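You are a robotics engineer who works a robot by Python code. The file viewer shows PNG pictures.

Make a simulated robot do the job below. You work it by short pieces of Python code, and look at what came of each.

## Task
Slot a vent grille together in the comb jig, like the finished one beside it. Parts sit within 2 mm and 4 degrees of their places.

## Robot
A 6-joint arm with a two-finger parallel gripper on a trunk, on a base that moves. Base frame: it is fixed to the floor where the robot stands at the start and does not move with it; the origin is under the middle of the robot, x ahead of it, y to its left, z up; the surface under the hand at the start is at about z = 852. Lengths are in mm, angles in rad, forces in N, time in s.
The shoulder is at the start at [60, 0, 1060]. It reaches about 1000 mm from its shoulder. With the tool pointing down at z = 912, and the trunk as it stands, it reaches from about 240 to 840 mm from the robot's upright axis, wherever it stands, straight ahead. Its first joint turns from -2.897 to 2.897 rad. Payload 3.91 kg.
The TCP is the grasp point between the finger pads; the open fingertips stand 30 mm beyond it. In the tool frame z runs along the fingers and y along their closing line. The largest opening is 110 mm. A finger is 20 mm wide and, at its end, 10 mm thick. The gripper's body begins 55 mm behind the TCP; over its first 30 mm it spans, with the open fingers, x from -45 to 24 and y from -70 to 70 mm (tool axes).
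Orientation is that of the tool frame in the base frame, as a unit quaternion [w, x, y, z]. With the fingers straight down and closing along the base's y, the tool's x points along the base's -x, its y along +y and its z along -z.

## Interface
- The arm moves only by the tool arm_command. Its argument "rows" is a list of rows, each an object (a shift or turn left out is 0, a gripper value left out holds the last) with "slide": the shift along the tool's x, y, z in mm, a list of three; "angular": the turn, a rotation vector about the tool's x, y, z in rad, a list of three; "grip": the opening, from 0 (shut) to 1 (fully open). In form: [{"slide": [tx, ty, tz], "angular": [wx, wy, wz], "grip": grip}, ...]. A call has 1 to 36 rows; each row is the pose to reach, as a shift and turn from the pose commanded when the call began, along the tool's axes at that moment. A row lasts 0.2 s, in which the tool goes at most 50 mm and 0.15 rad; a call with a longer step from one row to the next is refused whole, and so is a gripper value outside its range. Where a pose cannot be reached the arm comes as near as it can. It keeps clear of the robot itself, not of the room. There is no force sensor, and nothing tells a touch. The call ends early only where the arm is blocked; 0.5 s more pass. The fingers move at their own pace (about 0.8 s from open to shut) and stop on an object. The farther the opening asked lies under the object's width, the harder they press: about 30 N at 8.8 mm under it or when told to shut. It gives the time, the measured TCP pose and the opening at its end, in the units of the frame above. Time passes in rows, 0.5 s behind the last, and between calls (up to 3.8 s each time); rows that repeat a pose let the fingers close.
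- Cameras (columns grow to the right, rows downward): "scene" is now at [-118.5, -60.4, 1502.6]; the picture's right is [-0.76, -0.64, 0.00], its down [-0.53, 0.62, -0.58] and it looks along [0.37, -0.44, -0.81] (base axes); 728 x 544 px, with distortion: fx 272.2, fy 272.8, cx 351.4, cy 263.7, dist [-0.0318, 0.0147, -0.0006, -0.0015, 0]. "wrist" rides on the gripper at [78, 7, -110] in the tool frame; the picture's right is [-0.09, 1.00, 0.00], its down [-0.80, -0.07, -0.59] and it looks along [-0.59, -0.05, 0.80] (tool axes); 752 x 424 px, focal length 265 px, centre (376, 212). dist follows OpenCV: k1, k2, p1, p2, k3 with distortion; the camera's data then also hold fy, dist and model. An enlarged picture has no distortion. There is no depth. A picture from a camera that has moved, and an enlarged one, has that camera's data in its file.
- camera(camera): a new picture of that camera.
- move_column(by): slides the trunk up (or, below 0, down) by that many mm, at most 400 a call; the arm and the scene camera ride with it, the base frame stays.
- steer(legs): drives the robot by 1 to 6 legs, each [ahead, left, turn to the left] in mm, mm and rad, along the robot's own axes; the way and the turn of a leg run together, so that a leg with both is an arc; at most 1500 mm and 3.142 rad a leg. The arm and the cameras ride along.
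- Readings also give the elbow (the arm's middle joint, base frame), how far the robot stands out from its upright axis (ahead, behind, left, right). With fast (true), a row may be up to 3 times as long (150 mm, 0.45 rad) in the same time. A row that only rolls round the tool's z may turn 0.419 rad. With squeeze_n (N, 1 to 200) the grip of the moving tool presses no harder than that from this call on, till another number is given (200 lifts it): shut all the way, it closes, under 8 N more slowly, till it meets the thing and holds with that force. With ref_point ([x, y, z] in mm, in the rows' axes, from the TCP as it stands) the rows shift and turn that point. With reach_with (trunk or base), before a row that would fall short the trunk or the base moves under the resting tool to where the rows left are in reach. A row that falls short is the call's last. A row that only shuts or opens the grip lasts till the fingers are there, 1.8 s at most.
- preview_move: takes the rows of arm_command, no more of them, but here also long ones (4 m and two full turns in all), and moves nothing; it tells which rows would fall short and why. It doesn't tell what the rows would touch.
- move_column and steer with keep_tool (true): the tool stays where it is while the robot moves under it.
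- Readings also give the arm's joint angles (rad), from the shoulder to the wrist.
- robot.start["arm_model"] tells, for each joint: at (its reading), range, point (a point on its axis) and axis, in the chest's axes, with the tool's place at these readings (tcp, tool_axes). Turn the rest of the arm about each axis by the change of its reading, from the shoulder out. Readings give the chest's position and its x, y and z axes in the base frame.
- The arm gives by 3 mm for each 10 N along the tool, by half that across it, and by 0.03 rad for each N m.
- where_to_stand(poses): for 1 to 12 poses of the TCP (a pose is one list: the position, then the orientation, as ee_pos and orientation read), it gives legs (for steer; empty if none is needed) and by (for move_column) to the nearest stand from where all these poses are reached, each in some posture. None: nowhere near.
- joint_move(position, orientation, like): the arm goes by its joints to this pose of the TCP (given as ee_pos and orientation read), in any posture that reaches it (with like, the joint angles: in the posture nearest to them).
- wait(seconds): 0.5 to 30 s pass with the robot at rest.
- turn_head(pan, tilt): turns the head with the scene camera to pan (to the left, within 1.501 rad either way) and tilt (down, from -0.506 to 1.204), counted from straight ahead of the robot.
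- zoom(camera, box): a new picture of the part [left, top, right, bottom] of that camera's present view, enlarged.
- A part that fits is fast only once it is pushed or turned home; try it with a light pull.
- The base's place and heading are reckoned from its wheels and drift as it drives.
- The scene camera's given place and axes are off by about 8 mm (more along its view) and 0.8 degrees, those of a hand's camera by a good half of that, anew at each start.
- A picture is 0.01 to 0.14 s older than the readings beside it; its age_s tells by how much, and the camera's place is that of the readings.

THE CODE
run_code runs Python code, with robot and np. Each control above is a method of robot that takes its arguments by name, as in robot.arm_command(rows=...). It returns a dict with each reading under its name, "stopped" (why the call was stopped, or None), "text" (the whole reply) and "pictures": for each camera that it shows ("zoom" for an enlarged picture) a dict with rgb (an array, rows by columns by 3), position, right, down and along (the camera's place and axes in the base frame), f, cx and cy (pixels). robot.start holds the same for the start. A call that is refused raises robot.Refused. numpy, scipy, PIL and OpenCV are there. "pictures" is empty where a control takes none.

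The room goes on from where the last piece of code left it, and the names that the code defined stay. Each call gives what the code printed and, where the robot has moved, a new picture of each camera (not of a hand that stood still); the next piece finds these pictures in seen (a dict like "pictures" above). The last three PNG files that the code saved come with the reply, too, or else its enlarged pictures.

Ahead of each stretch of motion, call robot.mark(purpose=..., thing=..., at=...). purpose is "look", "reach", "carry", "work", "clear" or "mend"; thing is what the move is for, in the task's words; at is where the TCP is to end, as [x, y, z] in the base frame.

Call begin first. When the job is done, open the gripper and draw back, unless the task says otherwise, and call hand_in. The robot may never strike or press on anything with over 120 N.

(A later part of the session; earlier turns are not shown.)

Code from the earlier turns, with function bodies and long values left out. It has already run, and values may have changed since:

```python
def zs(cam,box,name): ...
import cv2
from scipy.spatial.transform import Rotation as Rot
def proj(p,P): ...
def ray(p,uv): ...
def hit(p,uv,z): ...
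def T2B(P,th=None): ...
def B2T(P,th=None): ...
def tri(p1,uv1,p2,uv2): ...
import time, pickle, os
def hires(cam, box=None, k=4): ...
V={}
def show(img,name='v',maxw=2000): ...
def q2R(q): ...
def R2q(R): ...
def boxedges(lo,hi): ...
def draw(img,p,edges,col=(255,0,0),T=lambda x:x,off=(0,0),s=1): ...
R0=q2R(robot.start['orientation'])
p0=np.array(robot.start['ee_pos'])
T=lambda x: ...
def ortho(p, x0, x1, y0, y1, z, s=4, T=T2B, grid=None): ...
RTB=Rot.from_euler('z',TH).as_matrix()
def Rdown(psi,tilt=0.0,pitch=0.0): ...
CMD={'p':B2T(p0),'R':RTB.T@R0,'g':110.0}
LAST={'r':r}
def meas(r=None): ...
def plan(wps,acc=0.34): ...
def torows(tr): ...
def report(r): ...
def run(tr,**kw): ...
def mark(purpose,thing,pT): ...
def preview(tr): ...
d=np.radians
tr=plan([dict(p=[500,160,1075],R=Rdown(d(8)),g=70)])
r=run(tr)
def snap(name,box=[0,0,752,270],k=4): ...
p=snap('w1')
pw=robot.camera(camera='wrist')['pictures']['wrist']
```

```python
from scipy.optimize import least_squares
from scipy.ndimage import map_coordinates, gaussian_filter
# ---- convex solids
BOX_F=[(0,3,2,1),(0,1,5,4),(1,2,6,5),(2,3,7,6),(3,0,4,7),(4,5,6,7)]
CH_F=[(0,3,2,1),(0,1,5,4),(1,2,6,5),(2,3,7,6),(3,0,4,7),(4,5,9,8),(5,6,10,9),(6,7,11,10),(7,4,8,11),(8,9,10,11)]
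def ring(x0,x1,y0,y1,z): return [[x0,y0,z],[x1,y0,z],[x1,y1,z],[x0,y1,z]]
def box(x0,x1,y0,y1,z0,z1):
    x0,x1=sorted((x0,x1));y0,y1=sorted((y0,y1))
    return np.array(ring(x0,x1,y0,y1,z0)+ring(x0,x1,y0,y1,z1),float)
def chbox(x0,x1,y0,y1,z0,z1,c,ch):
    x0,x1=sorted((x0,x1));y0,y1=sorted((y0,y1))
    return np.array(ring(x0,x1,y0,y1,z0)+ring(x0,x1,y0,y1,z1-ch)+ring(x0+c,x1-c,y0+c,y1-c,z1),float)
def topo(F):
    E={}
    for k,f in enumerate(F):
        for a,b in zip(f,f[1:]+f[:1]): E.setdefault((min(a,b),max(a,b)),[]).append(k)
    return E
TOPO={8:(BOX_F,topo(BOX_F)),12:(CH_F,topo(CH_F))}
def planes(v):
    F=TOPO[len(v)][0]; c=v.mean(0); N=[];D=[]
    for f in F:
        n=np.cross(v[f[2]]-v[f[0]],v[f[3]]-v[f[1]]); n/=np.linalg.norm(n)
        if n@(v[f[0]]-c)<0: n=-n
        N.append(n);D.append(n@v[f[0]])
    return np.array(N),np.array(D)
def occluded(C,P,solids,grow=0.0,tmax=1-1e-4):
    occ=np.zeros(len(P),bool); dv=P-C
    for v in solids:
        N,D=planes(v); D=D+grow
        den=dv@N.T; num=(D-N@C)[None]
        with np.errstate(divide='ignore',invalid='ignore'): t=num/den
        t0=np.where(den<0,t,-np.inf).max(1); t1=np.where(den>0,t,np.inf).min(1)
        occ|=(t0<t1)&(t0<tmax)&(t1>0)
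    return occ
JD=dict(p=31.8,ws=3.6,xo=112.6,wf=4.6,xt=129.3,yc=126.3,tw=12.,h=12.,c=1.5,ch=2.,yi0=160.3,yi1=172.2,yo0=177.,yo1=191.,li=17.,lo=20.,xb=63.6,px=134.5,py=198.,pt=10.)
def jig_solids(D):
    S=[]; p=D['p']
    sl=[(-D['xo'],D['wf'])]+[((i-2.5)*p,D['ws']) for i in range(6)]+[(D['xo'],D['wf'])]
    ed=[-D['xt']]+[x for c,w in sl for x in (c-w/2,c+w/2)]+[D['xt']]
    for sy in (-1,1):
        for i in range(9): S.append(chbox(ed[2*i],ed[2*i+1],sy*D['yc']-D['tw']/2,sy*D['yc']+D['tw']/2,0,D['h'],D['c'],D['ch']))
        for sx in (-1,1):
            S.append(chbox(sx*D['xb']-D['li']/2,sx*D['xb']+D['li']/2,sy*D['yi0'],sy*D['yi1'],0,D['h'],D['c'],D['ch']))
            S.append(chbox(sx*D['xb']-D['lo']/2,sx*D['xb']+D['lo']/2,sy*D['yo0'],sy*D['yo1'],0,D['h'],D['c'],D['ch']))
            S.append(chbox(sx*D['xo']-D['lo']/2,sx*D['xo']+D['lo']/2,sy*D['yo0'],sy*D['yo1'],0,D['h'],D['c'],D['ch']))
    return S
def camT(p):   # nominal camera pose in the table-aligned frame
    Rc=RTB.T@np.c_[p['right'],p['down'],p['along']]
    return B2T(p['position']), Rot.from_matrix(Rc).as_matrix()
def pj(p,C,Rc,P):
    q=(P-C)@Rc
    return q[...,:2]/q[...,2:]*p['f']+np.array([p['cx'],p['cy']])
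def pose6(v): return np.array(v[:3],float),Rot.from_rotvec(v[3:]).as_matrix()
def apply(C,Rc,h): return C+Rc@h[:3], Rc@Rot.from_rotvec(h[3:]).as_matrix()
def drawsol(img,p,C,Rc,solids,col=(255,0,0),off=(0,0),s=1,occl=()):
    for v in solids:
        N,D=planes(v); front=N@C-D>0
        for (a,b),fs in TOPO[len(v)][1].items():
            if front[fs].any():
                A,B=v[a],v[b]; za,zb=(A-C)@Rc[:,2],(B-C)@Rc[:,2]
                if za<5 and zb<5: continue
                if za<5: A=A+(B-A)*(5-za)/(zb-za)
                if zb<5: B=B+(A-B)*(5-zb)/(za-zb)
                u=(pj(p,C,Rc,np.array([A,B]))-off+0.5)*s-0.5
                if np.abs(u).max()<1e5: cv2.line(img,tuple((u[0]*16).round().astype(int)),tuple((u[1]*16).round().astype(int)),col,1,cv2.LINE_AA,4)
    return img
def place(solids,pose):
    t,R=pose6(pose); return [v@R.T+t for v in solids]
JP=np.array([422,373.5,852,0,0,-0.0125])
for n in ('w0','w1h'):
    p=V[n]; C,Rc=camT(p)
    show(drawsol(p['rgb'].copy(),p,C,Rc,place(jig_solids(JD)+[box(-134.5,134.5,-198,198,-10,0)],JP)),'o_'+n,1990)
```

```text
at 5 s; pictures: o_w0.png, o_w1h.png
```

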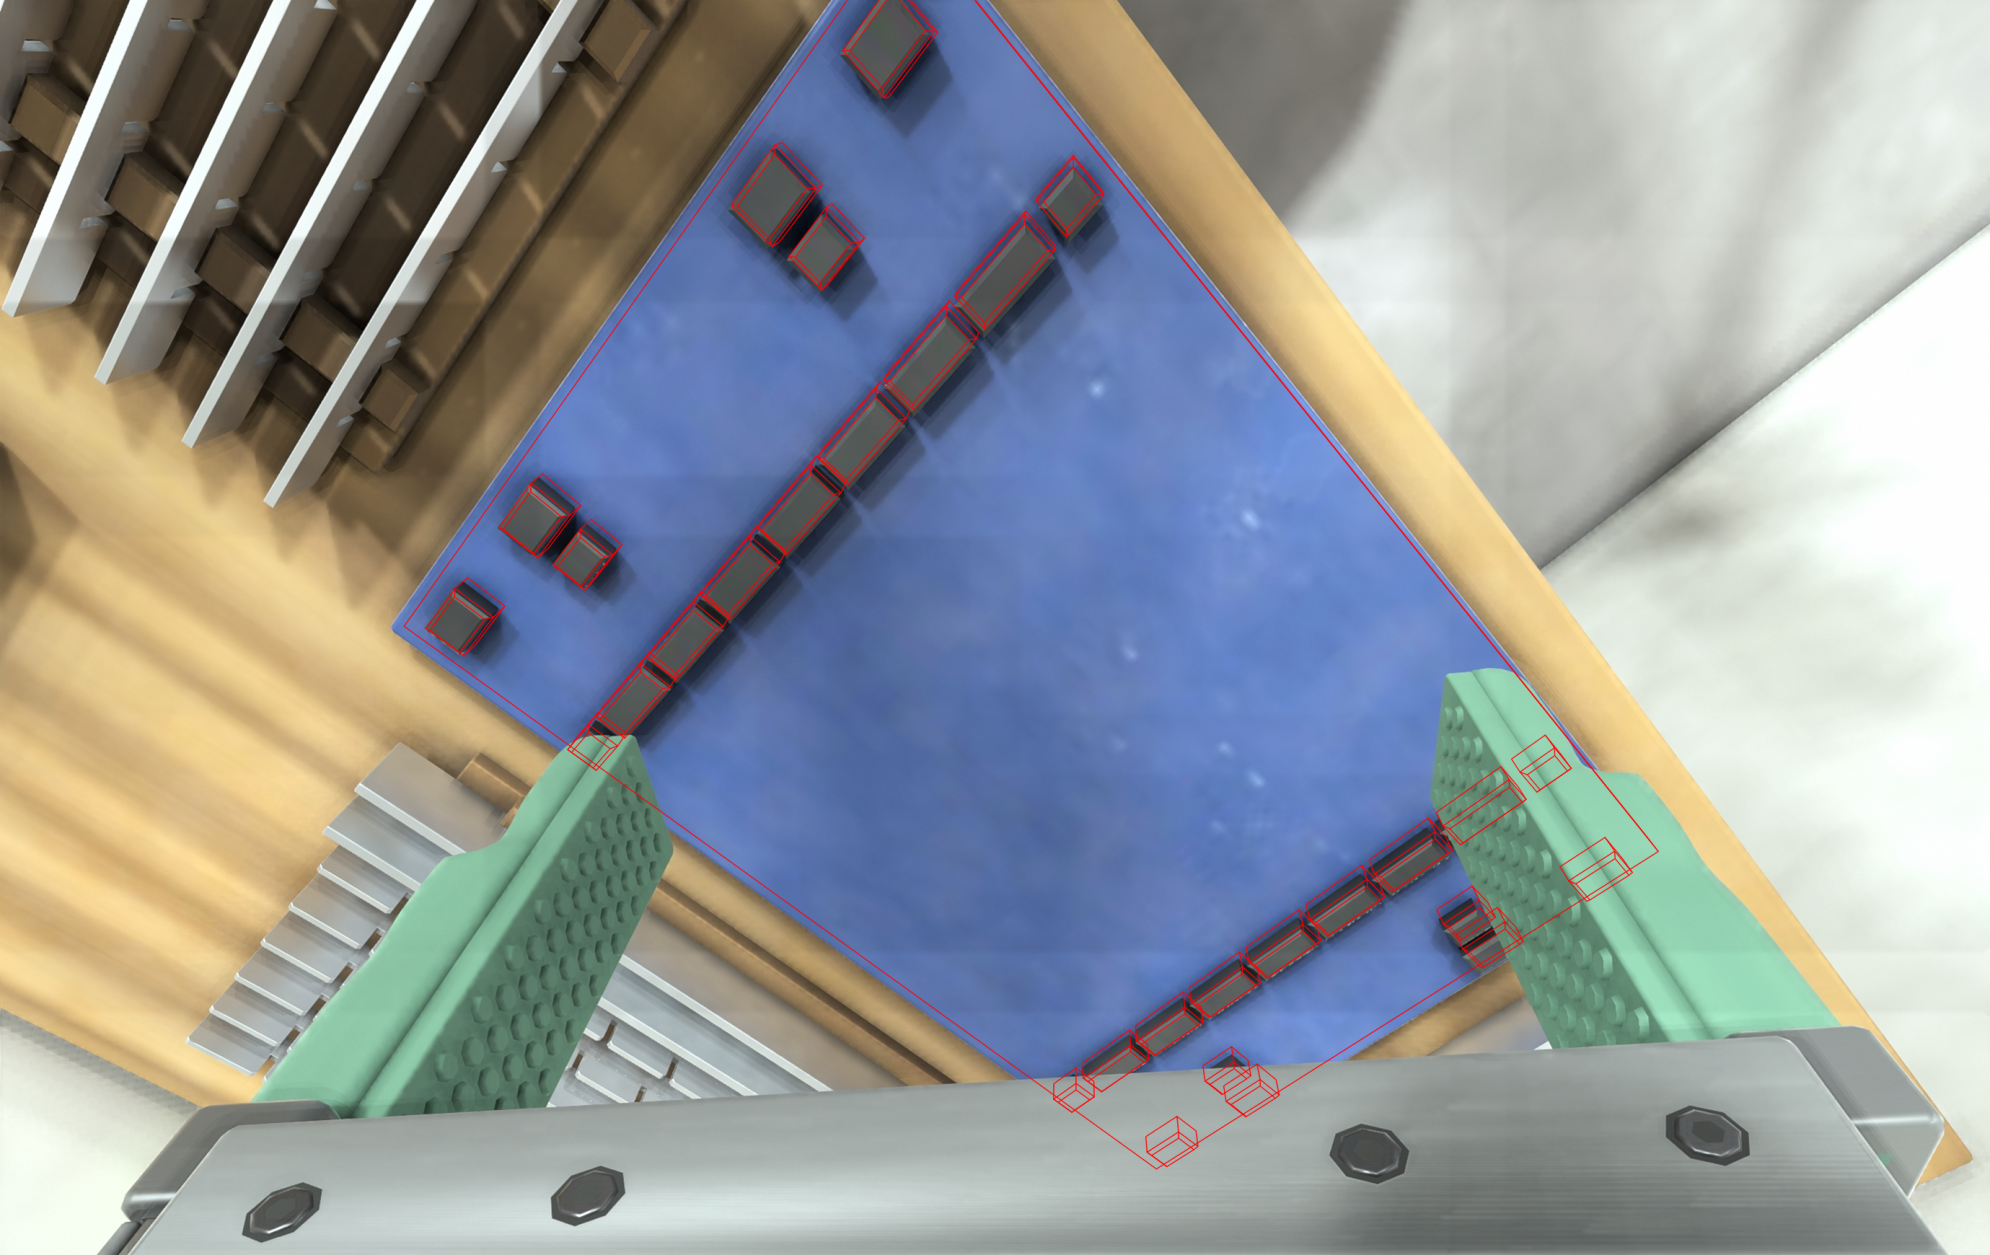

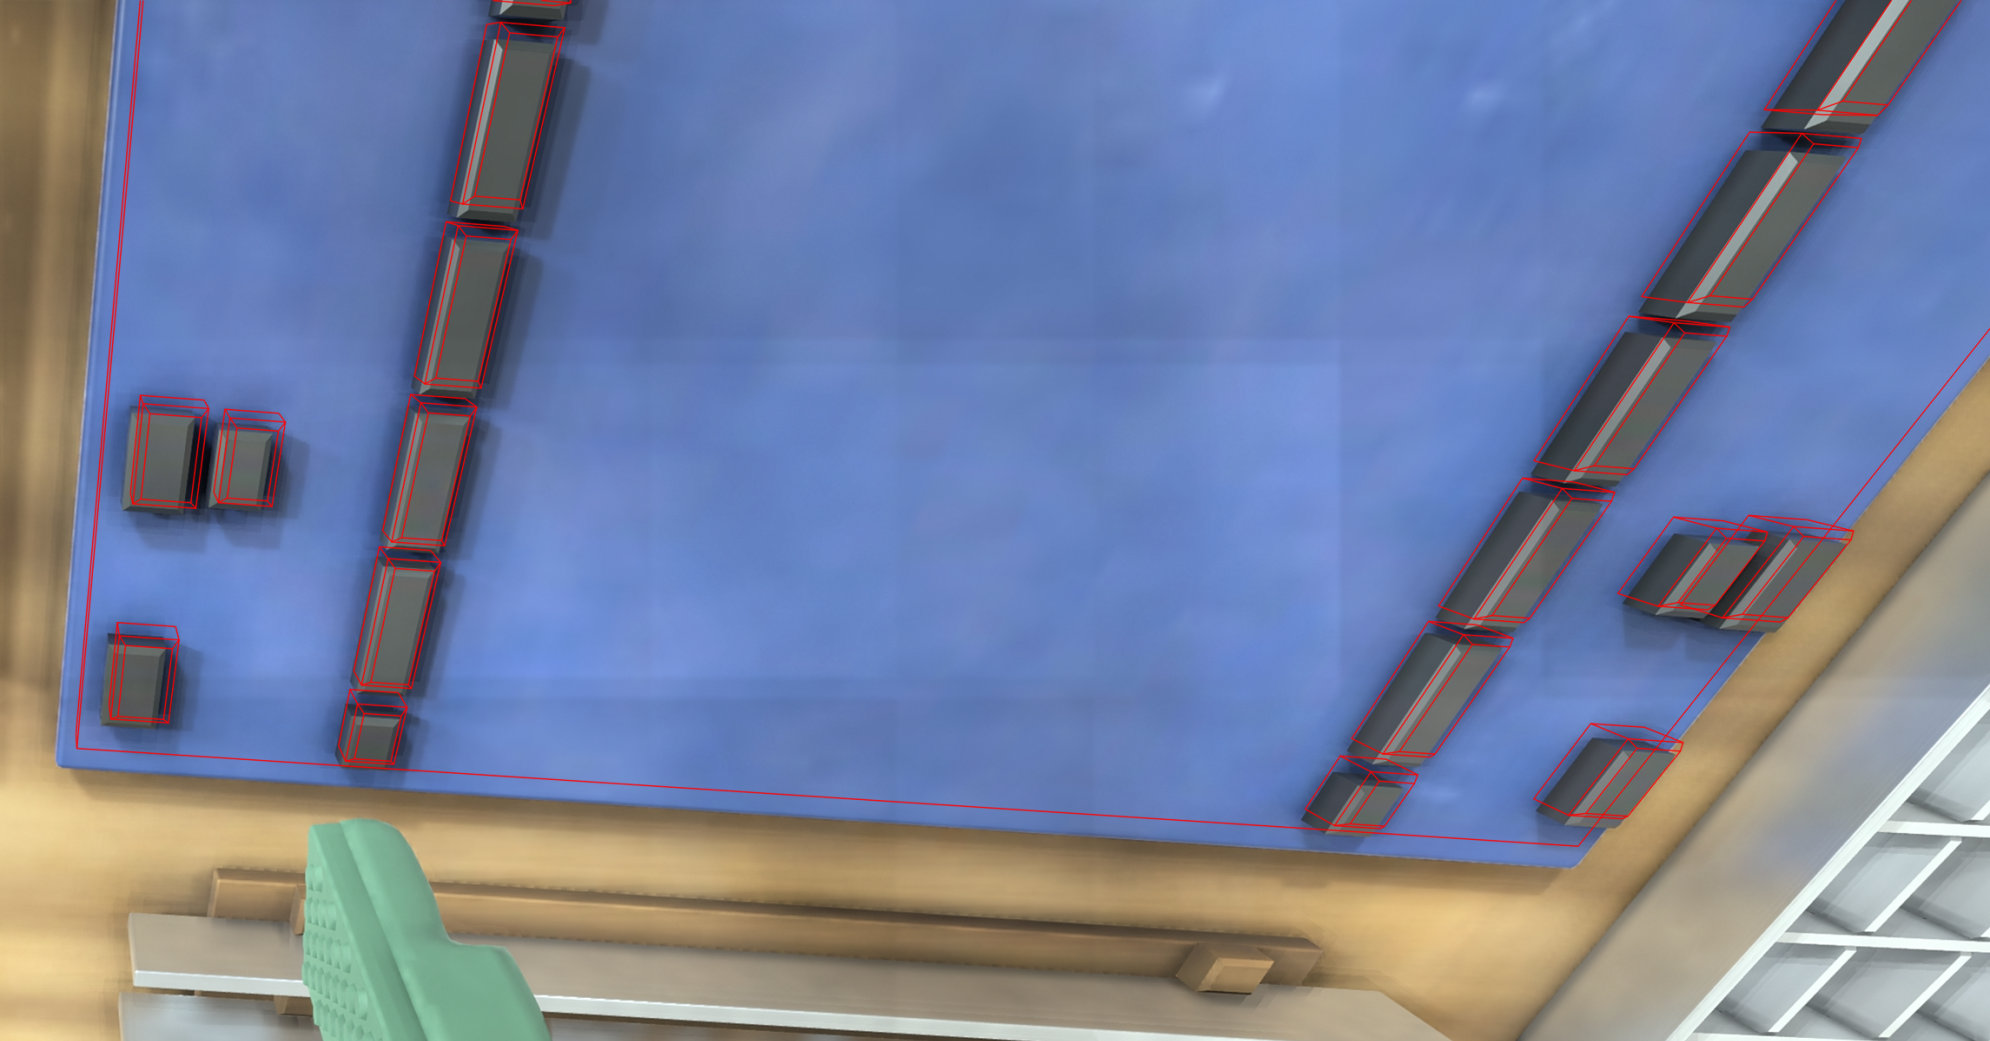

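```python
def chan(p,mode):
    key='ch_'+mode
    if key not in p:
        im=p['rgb'].astype(np.float32)+4
        if mode=='blue': c=np.log(im[...,2]+6)-np.log(im[...,0]+6); c=gaussian_filter(c,0.8)*100
        elif mode=='lum': c=gaussian_filter(im.mean(2),0.7)
        elif mode=='rgb': c=gaussian_filter(im,(0.7,0.7,0))
        p[key]=c
    return p[key]
def handmask(p):
    if 'mask' not in p:
        im=p['rgb'].astype(np.int16); H,W=im.shape[:2]
        m=np.zeros((H,W),np.uint8)
        if p.get('cam')=='wrist':
            g=((im[...,1]-im[...,0]>28)&(im[...,1]-im[...,2]>8)).astype(np.uint8)
            g=cv2.morphologyEx(g,cv2.MORPH_OPEN,np.ones((5,5),np.uint8))
            m=cv2.dilate(g,np.ones((11,11),np.uint8))
            u=(np.arange(W)-p['cx'])/p['f']*264.6+376; v=(np.arange(H)-p['cy'])/p['f']*264.6+212
            m|=((v[:,None]>258-(u[None]-190)*0.055-5)&(u[None]>135)&(u[None]<590)).astype(np.uint8)
        m[p['rgb'].max(2)==0]=1
        p['mask']=m
    return p['mask']
def edge_meas(p,C,Rc,solids,occl=(),mode='blue',rng=12,step=6,minlen=8,thr=None,sel=None,sil=True,clear=3,sign=None):
    """returns rows: ia, ib, u, v, strength, solid"""
    ch=chan(p,mode); H,W=ch.shape[:2]; mask=handmask(p)
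    IA=[];IB=[];PP=[];NN=[];SI=[];o=0
    for si,v in enumerate(solids):
        N,D=planes(v); dist=N@C-D; front=dist>0; F,E=TOPO[len(v)]
        for (a,b),fs in E.items():
            nf=front[fs].sum()
            if nf==0 or (sil and nf!=1): continue
            if sel is not None and not sel(si,a,b): continue
            A,B=v[a],v[b]; L=np.linalg.norm(B-A)
            ts=np.linspace(0,1,max(3,int(L*4)))
            Pd=A+ts[:,None]*(B-A); Pd=Pd[(Pd-C)@Rc[:,2]>20]
            if len(Pd)<3: continue
            ud=pj(p,C,Rc,Pd); ok=(ud[:,0]>rng+3)&(ud[:,0]<W-rng-4)&(ud[:,1]>rng+3)&(ud[:,1]<H-rng-4)
            if ok.sum()<3: continue
            Pd=Pd[ok];ud=ud[ok]; s=np.linalg.norm(ud-ud[0],axis=1)
            if s[-1]<minlen: continue
            n=max(1,int((s[-1]-6)/step)); ss=3+(np.arange(n)+0.5)/n*(s[-1]-6)
            P=np.stack([np.interp(ss,s,Pd[:,k]) for k in range(3)],1)
            tv=(ud[-1]-ud[0])/s[-1]; nv=np.array([-tv[1],tv[0]])
            ff=[f for f in fs if front[f]]; ff=max(ff,key=lambda f:N[f][2]); fv=v[list(F[ff])]
            inn=fv.mean(0)-(A+B)/2; inn-= (inn@(B-A))*(B-A)/L**2
            mid=P[len(P)//2]
            if nv@(pj(p,C,Rc,mid+0.05*inn/np.linalg.norm(inn))-pj(p,C,Rc,mid))>0: nv=-nv
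            IA+=[o+a]*n;IB+=[o+b]*n;PP.append(P);NN.append(np.tile(nv,(n,1)));SI+=[si]*n
        o+=len(v)
    if not PP: return np.zeros((0,7))
    IA,IB,SI=map(np.array,(IA,IB,SI));PP=np.vstack(PP);NN=np.vstack(NN)
    U=pj(p,C,Rc,PP)
    ok=~occluded(C,PP,solids,grow=-0.03)&~occluded(C,PP,occl,grow=0.4)
    for k in (-rng,0,rng): 
        q=(U+k*NN).round().astype(int); ok&=mask[q[:,1],q[:,0]]==0
    if mode=='blue' and clear:
        for k in (1,clear):
            q=U+k*NN; dr=np.c_[(q-[p['cx'],p['cy']])/p['f'],np.ones(len(q))]@Rc.T
            ok&=~occluded(C,C+dr*3000,list(solids)+list(occl))
    IA,IB,SI,U,NN=IA[ok],IB[ok],SI[ok],U[ok],NN[ok]
    if len(U)==0: return np.zeros((0,7))
    ks=np.arange(-rng-1,rng+1.01,0.5); TV=np.c_[NN[:,1],-NN[:,0]]
    prof=0
    for j in (-2,-1,0,1,2):
        q=U[:,None]+ks[None,:,None]*NN[:,None]+j*TV[:,None]
        if ch.ndim==2: prof=prof+map_coordinates(ch,[q[...,1],q[...,0]],order=1,mode='nearest')/5
        else: prof=prof+np.stack([map_coordinates(ch[...,c],[q[...,1],q[...,0]],order=1,mode='nearest') for c in range(3)],-1)/5
    g=(prof[:,2:]-prof[:,:-2]); kk=ks[1:-1]
    if ch.ndim==3: g=np.linalg.norm(g,axis=2)/1.73
    elif sign is not None: g=g*sign
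    elif mode!='blue': g=np.abs(g)
    i=(g*np.exp(-0.5*(kk/(rng*1.0))**2)).argmax(1)
    ar=np.arange(len(i))
    for _ in range(3):
        i=np.clip(i,1,len(kk)-2); i=i+(g[ar,i+1]>g[ar,i]).astype(int)-((g[ar,i-1]>g[ar,i])&(g[ar,i+1]<=g[ar,i])).astype(int)
    good=(i>0)&(i<len(kk)-1); i=np.clip(i,1,len(kk)-2)
    y0,y1,y2=g[ar,i-1],g[ar,i],g[ar,i+1]
    off=kk[i]+0.5*np.clip(0.5*(y0-y2)/np.minimum(y0-2*y1+y2,-1e-6),-1,1)
    good&=y1>(thr if thr is not None else (4 if mode=='blue' else 3))
    M=U+off[:,None]*NN
    return np.c_[IA,IB,M,y1,SI,off][good]
def edge_res(p,C,Rc,verts,M):
    A=(verts[M[:,0].astype(int)]-C)@Rc; B=(verts[M[:,1].astype(int)]-C)@Rc
    n=np.cross(A,B); n/=np.linalg.norm(n[:,:2],axis=1,keepdims=True)
    return (n[:,0]*(M[:,2]-p['cx'])+n[:,1]*(M[:,3]-p['cy'])+n[:,2]*p['f'])
def gn(fun,x,steps,it=12,fs=0.7,nprior=0):
    """robust Gauss-Newton; the last nprior residuals are plain"""
    x=x.copy()
    for k in range(it):
        r0=fun(x); J=np.stack([(fun(x+np.eye(len(x))[i]*steps[i])-r0) for i in range(len(x))],1)
        sc=max(fs,1.2*np.median(np.abs(r0[:len(r0)-nprior]))) if len(r0)>nprior else fs
        w=1/(1+(r0/sc)**2)
        if nprior: w[-nprior:]=1
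        Hh=J.T@(J*w[:,None]); dx=-np.linalg.solve(Hh+1e-12*np.eye(len(x)),J.T@(w*r0))
        x+=dx*steps
        if np.abs(dx).max()<0.05: break
    cov=np.linalg.inv(Hh+1e-12*np.eye(len(x)))*np.outer(steps,steps)
    return x,cov,fun(x)
ST6=np.array([.01,.01,.01,2e-5,2e-5,2e-5])
def pnp(p,solids,C,Rc,occl=(),rngs=(14,8,4,3),mode='blue',prior=(5,0.02),verbose=True,**kw):
    verts=np.vstack(solids); h=np.zeros(6); sg=np.repeat(prior,3)
    for rg in rngs:
        M=edge_meas(p,*apply(C,Rc,h),solids,occl,mode,rg,**kw)
        h,cov,res=gn(lambda x:np.r_[edge_res(p,*apply(C,Rc,x),verts,M),x/sg],h,ST6,nprior=6)
    if verbose: print('pnp n',len(M),'mad',np.median(np.abs(res[:-6])).round(2),'h',h[:3],h[3:]*1e3,'sd',np.sqrt(np.diag(cov))*[1,1,1,1e3,1e3,1e3])
    return h,cov,M
views=['w0','w1h']; HH={}
for n in views:
    p=V[n]; HH[n]=pnp(p,place(jig_solids(JD),JP),*camT(p),rngs=(20,14,8,5))[0]
def fit_dims(views,keys,rngs,modes=('blue',)):
    global JD
    for rg in rngs:
        Ms={}
        for n in views:
            p=V[n]; Ms[n]=np.vstack([edge_meas(p,*apply(*camT(p),HH[n]),place(jig_solids(JD),JP),(),m,rg if m=='blue' else 2.5,sil=(m=='blue'),sel=None if m=='blue' else (lambda s,a,b:a>=4 and b>=4)) for m in modes])
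        x0=np.r_[[JD[k] for k in keys],np.concatenate([HH[n] for n in views])]
        def fun(x):
            D=dict(JD); D.update(zip(keys,x)); verts=np.vstack(place(jig_solids(D),JP))
            return np.r_[np.concatenate([edge_res(V[n],*apply(*camT(V[n]),x[len(keys)+6*i:len(keys)+6*i+6]),verts,Ms[n]) for i,n in enumerate(views)]),(x-x0)[:len(keys)]/1.0]
        x,cov,res=gn(fun,x0,np.r_[np.ones(len(keys))*.01,np.tile(ST6,len(views))],nprior=len(keys))
        JD.update(zip(keys,x))
        for i,n in enumerate(views): HH[n]=x[len(keys)+6*i:len(keys)+6*i+6]
    print(len(res),np.median(np.abs(res)),{k:round(float(JD[k]),2) for k in JD})
    for n in views: print(n,HH[n][:3],HH[n][3:]*1e3)
JD['p']=32.
keys=['ws','xo','wf','xt','yc','tw','h','ch','yi0','yi1','yo0','yo1','li','lo','xb']
fit_dims(views,keys,(8,5,4,3))
for n in views:
    p=V[n]; img=drawsol(p['rgb'].copy(),p,*apply(*camT(p),HH[n]),place(jig_solids(JD),JP))
    show(img[:1000,550:1650] if n=='w0' else img[:1000,1400:],'o_'+n,1990)
```

```text
pnp n 648 mad 1.85 h [ 0.28 -7.54  1.04] [-10.37   0.16  -3.93] sd [0.21 0.35 0.06 0.81 0.46 0.31]
pnp n 804 mad 0.94 h [ 4.85 -0.87 -4.78] [ -3.41 -11.12  -9.42] sd [0.11 0.15 0.17 0.38 0.38 0.22]
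1802 0.21620311179466967 {'p': 32.0, 'ws': 3.62, 'xo': 113.97, 'wf': 4.92, 'xt': 130.42, 'yc': 127.79, 'tw': 11.89, 'h': 9.91, 'c': 1.5, 'ch': 1.51, 'yi0': 163.85, 'yi1': 175.69, 'yo0': 181.06, 'yo1': 194.77, 'li': 15.87, 'lo': 19.68, 'xb': 63.98, 'px': 134.5, 'py': 198.0, 'pt': 10.0}
w0 [ 1.62 -5.12 -5.1 ] [-6.52 -2.3  -5.07]
w1h [-1.28 -1.5  -4.32] [-4.25 -0.59 -2.66]
at 5 s; pictures: o_w0.png, o_w1h.png
```

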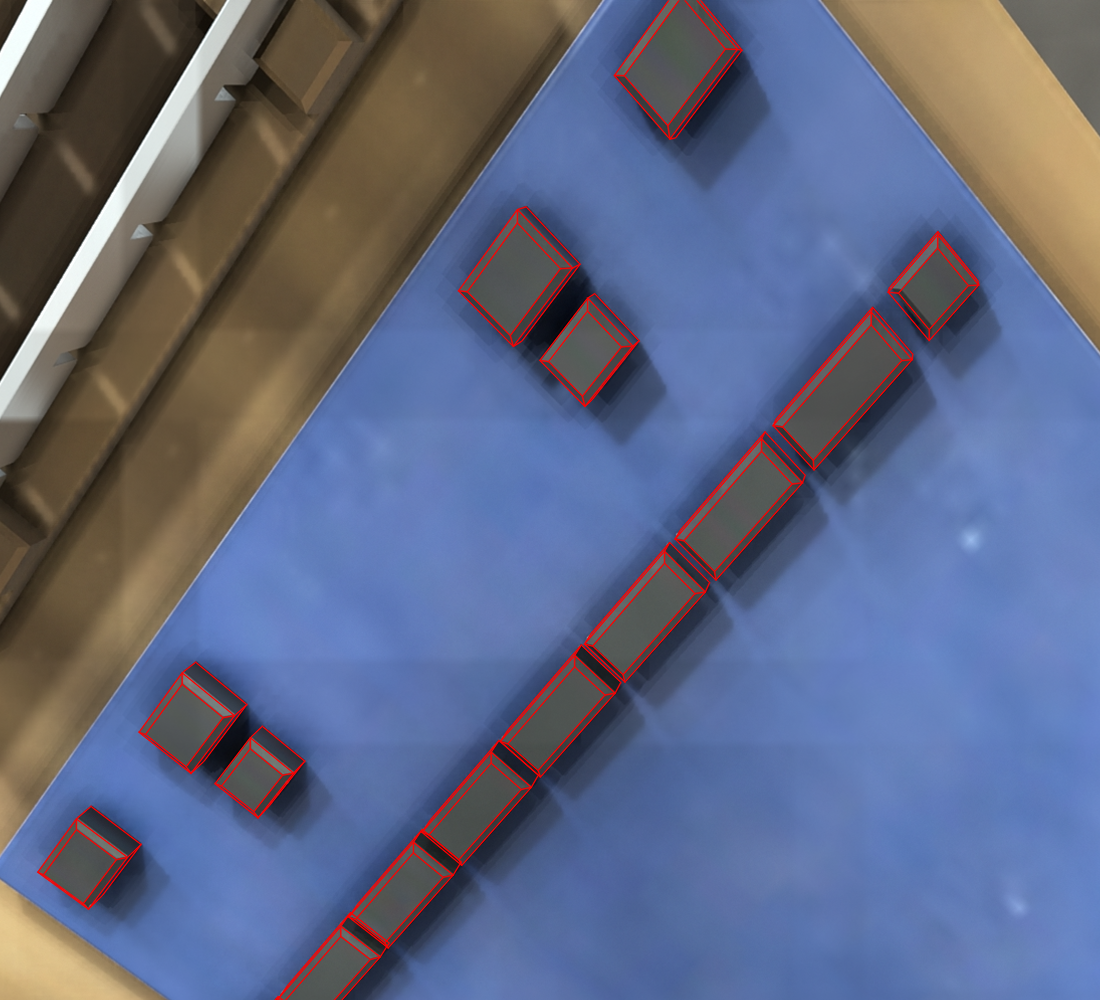

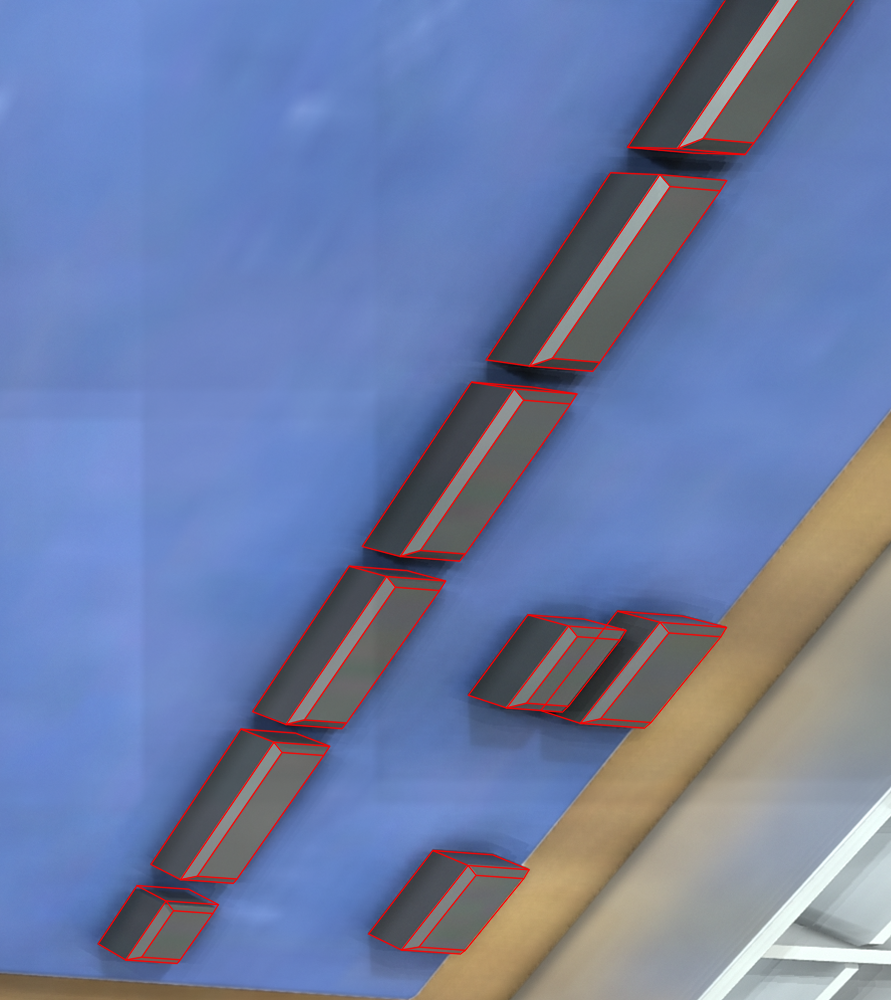

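```python
JD.update(yc=128.,xb=64.,xo=114.,ch=1.5)
keys=['ws','wf','xt','tw','h','yi0','yi1','yo0','yo1','li','lo','yc']
fit_dims(views,keys,(3,3))
OBS={}
def jig_obs(n,occl=(),rngs=(10,6,4,3),h0=None,JPi=None,**kw):
    p=V[n]; C,Rc=camT(p); JPi=JP if JPi is None else JPi
    C1,R1=apply(C,Rc,h0 if h0 is not None else HE)
    h,cov,M=pnp(p,place(jig_solids(JD),JPi),C1,R1,occl,rngs,**kw)
    C2,R2=apply(C1,R1,h); t,R=pose6(JPi)
    OBS[n]=dict(C=C,Rc=Rc,Cj=R.T@(C2-t),Rj=R.T@R2,cov=cov,n=len(M))   # camera in the jig's frame
    return OBS[n]
for n in views: jig_obs(n,h0=HH[n],rngs=(3,))
def solve_he(names,sp=0.15,sr=4e-4,z0=852,sz=1.0,extra=None):
    def fun(x):
        t,R=pose6(x[6:12]); out=[]
        for n in names:
            o=OBS[n]; C1,R1=apply(o['C'],o['Rc'],x[:6]); C2=R@o['Cj']+t; R2=R@o['Rj']
            e=np.r_[R1.T@(C2-C1),Rot.from_matrix(R1.T@R2).as_rotvec()]
            S=o['cov']*2+np.diag([sp**2]*3+[sr**2]*3)
            out.append(np.linalg.solve(np.linalg.cholesky(S),e))
        return np.r_[np.concatenate(out),x[:3]/4,x[3:6]/0.007,(x[8]-z0)/sz,x[9:11]/0.001]
    s=least_squares(fun,np.r_[np.zeros(6),JP],x_scale=np.tile(ST6,2)*100)
    cov=np.linalg.inv(s.jac.T@s.jac); k=np.tile([1,1,1,1e3,1e3,1e3],2)
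    print('HE',(s.x*k)[:6],'JP',(s.x*k)[6:],'sd',np.sqrt(np.diag(cov))*k); print('res',s.fun)
    return s.x[:6],s.x[6:]
HE,JP=solve_he(views)
print([ (n,OBS[n]['Cj'],OBS[n]['C']) for n in views])
# scene pictures
for n in ('s0','s1a'):
    p=V[n]; C,Rc=camT(p)
    # coarse start: shift so that the jig lands where the raw picture shows it
    C=C+np.array([18,-2,0])
    h,cov,M=pnp(p,place(jig_solids(JD),JP),C,Rc,rngs=(14,10,6,4,3),prior=(10,0.02))
    p['pose']=apply(C,Rc,h); print(p['pose'][0]-camT(p)[0])
    show(drawsol(p['rgb'].copy(),p,*p['pose'],place(jig_solids(JD),JP)),'o_'+n,1990)
```

```text
1792 0.2141782293318215 {'p': 32.0, 'ws': 3.61, 'xo': 114.0, 'wf': 4.92, 'xt': 130.46, 'yc': 127.82, 'tw': 11.89, 'h': 9.91, 'c': 1.5, 'ch': 1.5, 'yi0': 163.89, 'yi1': 175.74, 'yo0': 181.1, 'yo1': 194.83, 'li': 15.87, 'lo': 19.68, 'xb': 64.0, 'px': 134.5, 'py': 198.0, 'pt': 10.0}
w0 [ 1.63 -5.04 -5.23] [-6.39 -2.32 -5.07]
w1h [-1.33 -1.46 -4.4 ] [-4.27 -0.62 -2.67]
pnp n 734 mad 0.27 h [ 0.  0. -0.] [ 0. -0.  0.] sd [0.17 0.28 0.05 0.64 0.37 0.26]
pnp n 1045 mad 0.18 h [ 0. -0. -0.] [-0. -0. -0.] sd [0.08 0.09 0.12 0.25 0.25 0.14]
HE [ 2.3   0.46 -2.45 -2.22 -2.46  0.12] JP [424.6  377.33 851.86  -0.06   2.12 -16.3 ] sd [1.19 1.01 0.98 0.73 3.93 5.25 2.44 1.17 0.97 0.79 0.66 6.52]
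res [ 1.56 -2.55  1.01 -0.25 -0.06 -1.27  0.5   0.92 -1.16  0.16  0.01  1.18  0.58  0.11 -0.61 -0.32 -0.35  0.02 -0.14 -0.06  2.12]
[('w0', array([-147.07, -151.1 ,  385.41]), array([ 279.28,  228.15, 1236.2 ])), ('w1h', array([  -1.68, -218.11,  336.59]), array([ 421.3 ,  156.94, 1185.9 ]))]
pnp n 315 mad 0.17 h [-4.56 11.35 -8.19] [ 2.36 10.44 16.66] sd [0.41 0.74 0.82 0.88 0.75 0.4 ]
[4.   2.55 0.09]
pnp n 370 mad 0.21 h [ 7.29  7.3  -7.22] [-0.32 10.05 14.91] sd [0.71 1.3  0.93 0.96 0.94 1.41]
[ 5.46 -1.89  1.13]
at 5 s; pictures: o_s0.png, o_s1a.png
```

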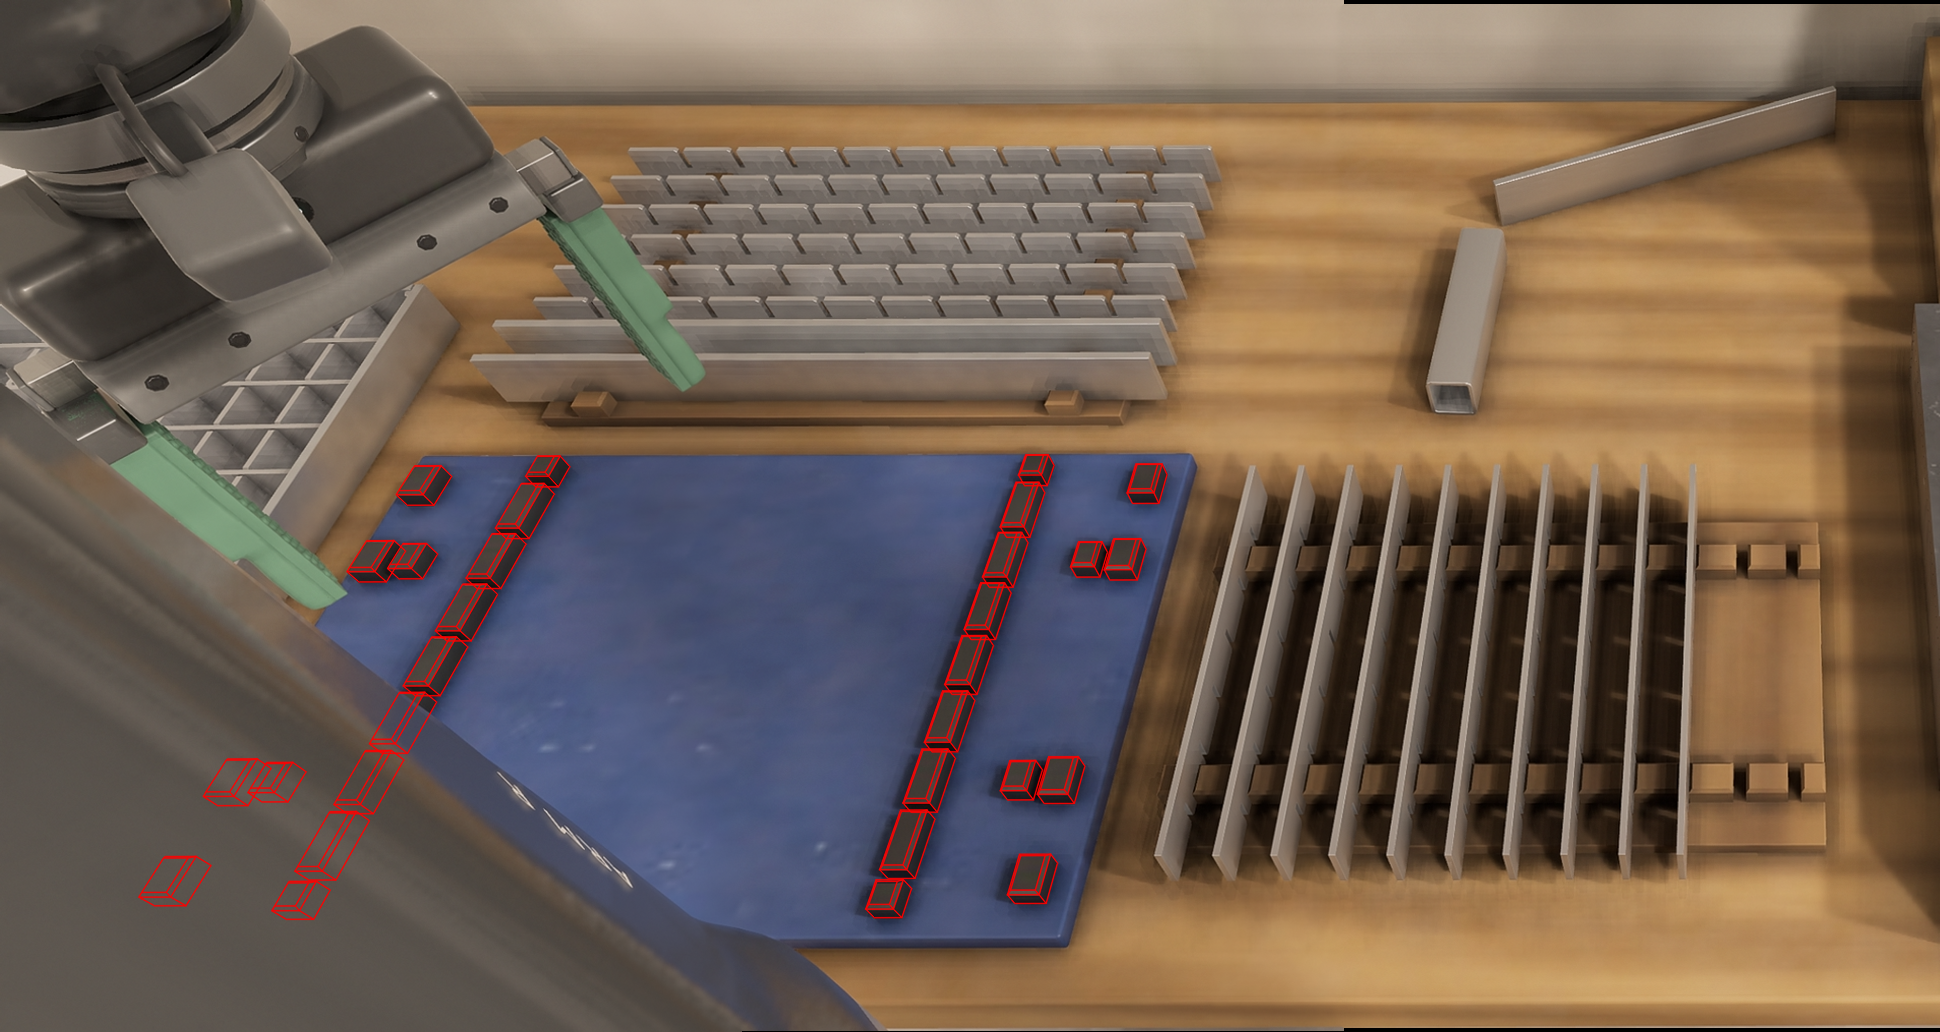

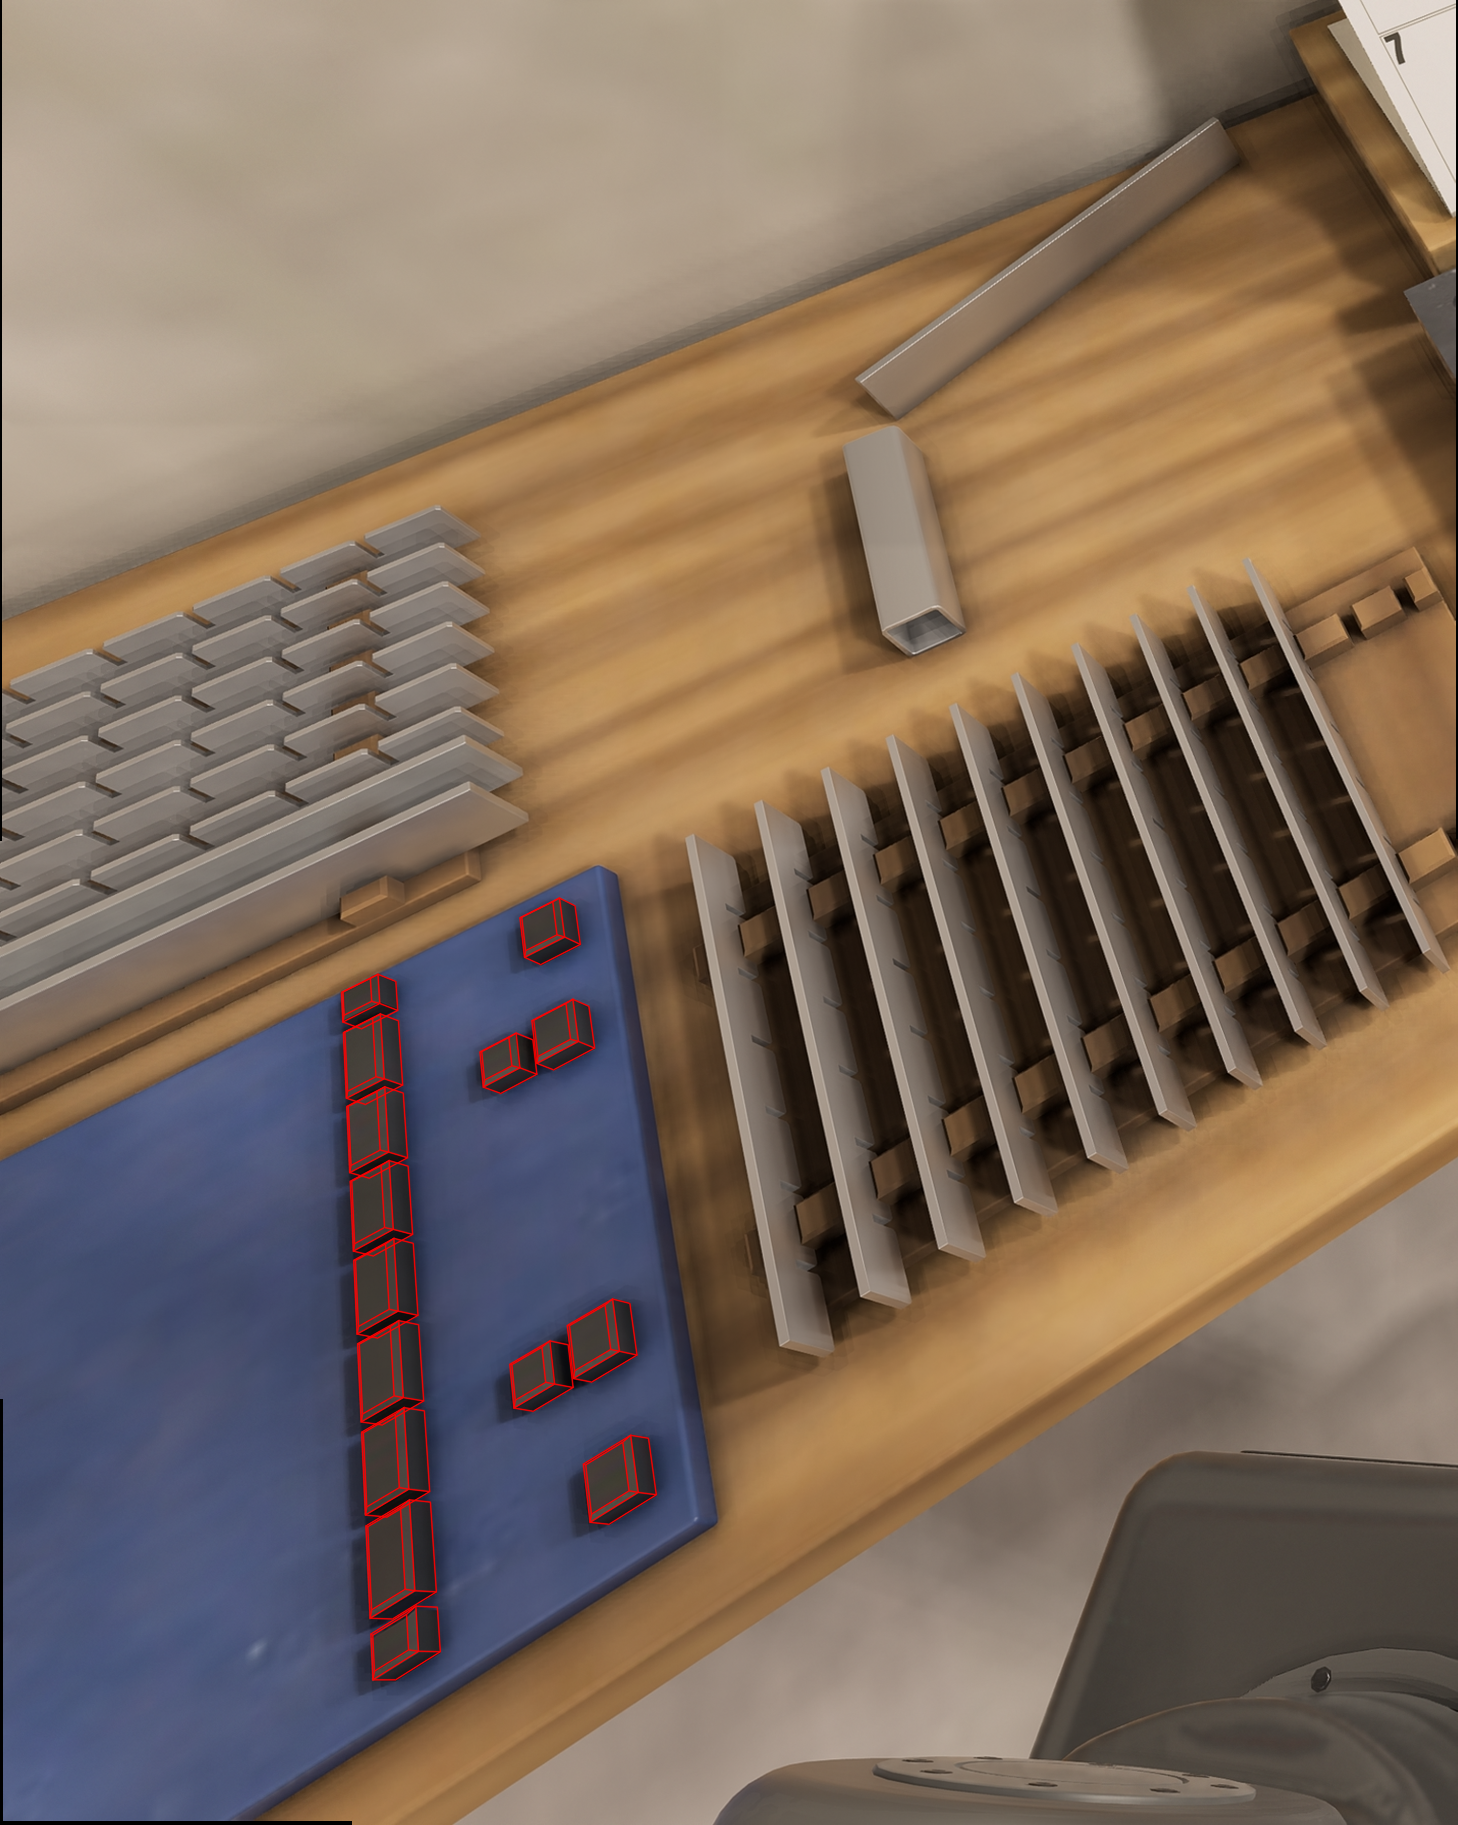

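```python
def obs_pose(n):
    t,R=pose6(JP); return R@OBS[n]['Cj']+t,R@OBS[n]['Rj']
for n,m in (('w0','w0'),('w0b','w0'),('w1h','w1h'),('w1','w1h'),('w1g','w1h')): V[n]['pose']=obs_pose(m)
def rayT(p,uv):
    C,Rc=p['pose']; uv=np.asarray(uv,float)
    dv=np.r_[(uv-[p['cx'],p['cy']])/p['f'],1]; dv=Rc@dv; return C,dv/np.linalg.norm(dv)
def hitT(p,uv,z):
    C,dv=rayT(p,uv); return C+dv*(z-C[2])/dv[2]
def triT(*obs):
    A=np.zeros((3,3));b=np.zeros(3)
    for p,uv in obs:
        C,dv=rayT(p,uv);M=np.eye(3)-np.outer(dv,dv);A+=M;b+=M@C
    return np.linalg.solve(A,b)
s=V['w0b']['rgb'].shape; print(s); show(V['w0b']['rgb'],'a')
for uv in [(1502,225),(1835,133)]: print('e1 bottom s0',hitT(V['s0'],uv,842))
for uv in [(1497,186),(1835,91)]: print('e1 top s0',hitT(V['s0'],uv,877))
k=2760/1990
print(V['w0']['rgb'].shape)
k=V['w0']['rgb'].shape[1]/1990
print('plain bar end top',triT((V['s0'],(1149,356)),(V['w0'],np.array((356,790))*k)))
print('plain bar end bottom',triT((V['s0'],(1167,399)),(V['w0'],np.array((400,743))*k)))
print('slotted far end top',triT((V['s0'],(1213,148)),(V['w0'],np.array((187,1043))*k)))
print('cross far end top',triT((V['s0'],(1251,466)),(V['w0'],np.array((268,504))*k)))
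```

```text
(560, 752, 3)
e1 bottom s0 [749.    21.28 842.  ]
e1 bottom s0 [ 832.21 -183.51  842.  ]
e1 top s0 [742.08  18.97 877.  ]
e1 top s0 [ 827.33 -182.21  877.  ]
(1740, 2759, 3)
plain bar end top [607.22 194.11 877.64]
plain bar end bottom [605.35 193.76 845.69]
slotted far end top [794.36 196.72 866.94]
cross far end top [531.47 128.39 872.88]
at 5 s; pictures: a.png
```

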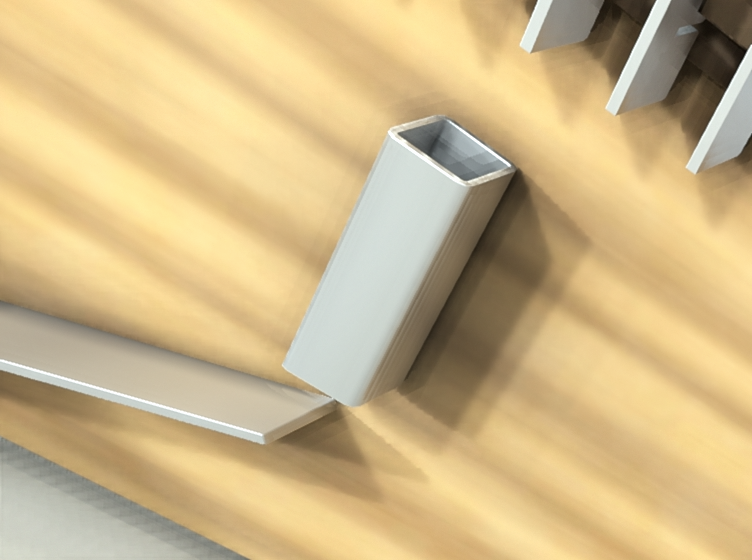

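```python
def strip(x):
    # x: cx,cy,z0,yaw,lean,pitch,L,t,H ; length along local x, origin at the middle of the bottom edge
    R=Rot.from_euler('ZYX',[x[3],x[5],x[4]]).as_matrix()
    return box(-x[6]/2,x[6]/2,-x[7]/2,x[7]/2,0,x[8])@R.T+x[:3]
SST=np.array([.01,.01,.01,2e-5,1e-4,2e-5,.01,.01,.01])
def fit_model(model,x0,sig,steps,vs,rngs=(8,5,3,2.5),occl=(),verbose=True,mode='rgb',step=10,**kw):
    x0=np.array(x0,float); sig=np.array(sig,float); free=np.where(sig>0)[0]; x=x0.copy()
    def full(y): z=x0.copy(); z[free]=y; return z
    for rg in rngs:
        Ms=[edge_meas(p,*p['pose'],model(x),occl,mode,rg,step=step,**{'sil':False,**kw}) for p in vs]
        def fun(y):
            verts=np.vstack(model(full(y)))
            return np.r_[np.concatenate([edge_res(p,*p['pose'],verts,M) for p,M in zip(vs,Ms)]),(y-x0[free])/sig[free]]
        y,cov,res=gn(fun,x[free],np.array(steps)[free],nprior=len(free)); x=full(y)
    if verbose: print('n',[len(M) for M in Ms],'mad',np.median(np.abs(res[:-len(free)])).round(2))
    sd=np.zeros(len(x)); sd[free]=np.sqrt(np.diag(cov))
    return x,sd,Ms
def crop_overlay(p,solids,pts=None,pad=40,s=1,col=(255,0,0),M=None):
    C,Rc=p['pose']; P=np.vstack(solids) if pts is None else np.array(pts,float); P=P[(P-C)@Rc[:,2]>10]
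    u=pj(p,C,Rc,P); H,W=p['rgb'].shape[:2]
    x0,y0=np.maximum(u.min(0)-pad,0).astype(int); x1,y1=np.minimum(u.max(0)+pad,[W,H]).astype(int)
    img=p['rgb'][y0:y1,x0:x1].copy()
    if s!=1: img=cv2.resize(img,None,fx=s,fy=s,interpolation=cv2.INTER_CUBIC if s>1 else cv2.INTER_AREA)
    img=drawsol(img,p,C,Rc,solids,col,off=np.array([x0,y0]),s=s)
    if M is not None:
        for u in (M[:,2:4]-[x0,y0]+0.5)*s-0.5: cv2.circle(img,tuple((u*16).round().astype(int)),20,(0,255,0),-1,cv2.LINE_AA,4)
    return img
def vcat(ims):
    W=max(i.shape[1] for i in ims); return np.vstack([np.pad(i,((0,4),(0,W-i.shape[1]),(0,0))) for i in ims])
def hcat(ims):
    H=max(i.shape[0] for i in ims); return np.hstack([np.pad(i,((0,H-i.shape[0]),(0,4),(0,0))) for i in ims])
print(triT((V['s0'],(1497,186)),(V['w0b'],(263,436))),triT((V['s0'],(1502,225)),(V['w0b'],(333,398))))
e1,sd,Ms=fit_model(lambda x:[strip(x)],[794.5,-80,840,d(-67.6),0,0,223,4,32],[5,5,3,.05,0,0,3,.1,2],SST,[V['s0'],V['s1a'],V['w0b']],rngs=(10,6,4,2.5))
print(e1,np.degrees(e1[3]),sd)
show(vcat([crop_overlay(V[n],[strip(e1)],s=3,M=M) for n,M in zip(('s0','s1a','w0b'),Ms)]),'a')
```

```text
[753.23  21.05 868.48] [750.24  21.58 840.21]
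n [109, 138, 101] mad 0.5
[795.45 -79.68 838.59  -1.18   0.     0.   222.1    4.18  31.38] -67.36639064056884 [0.32 0.13 0.27 0.   0.   0.   0.3  0.08 0.11]
at 5 s; pictures: none, as the robot has not moved
```

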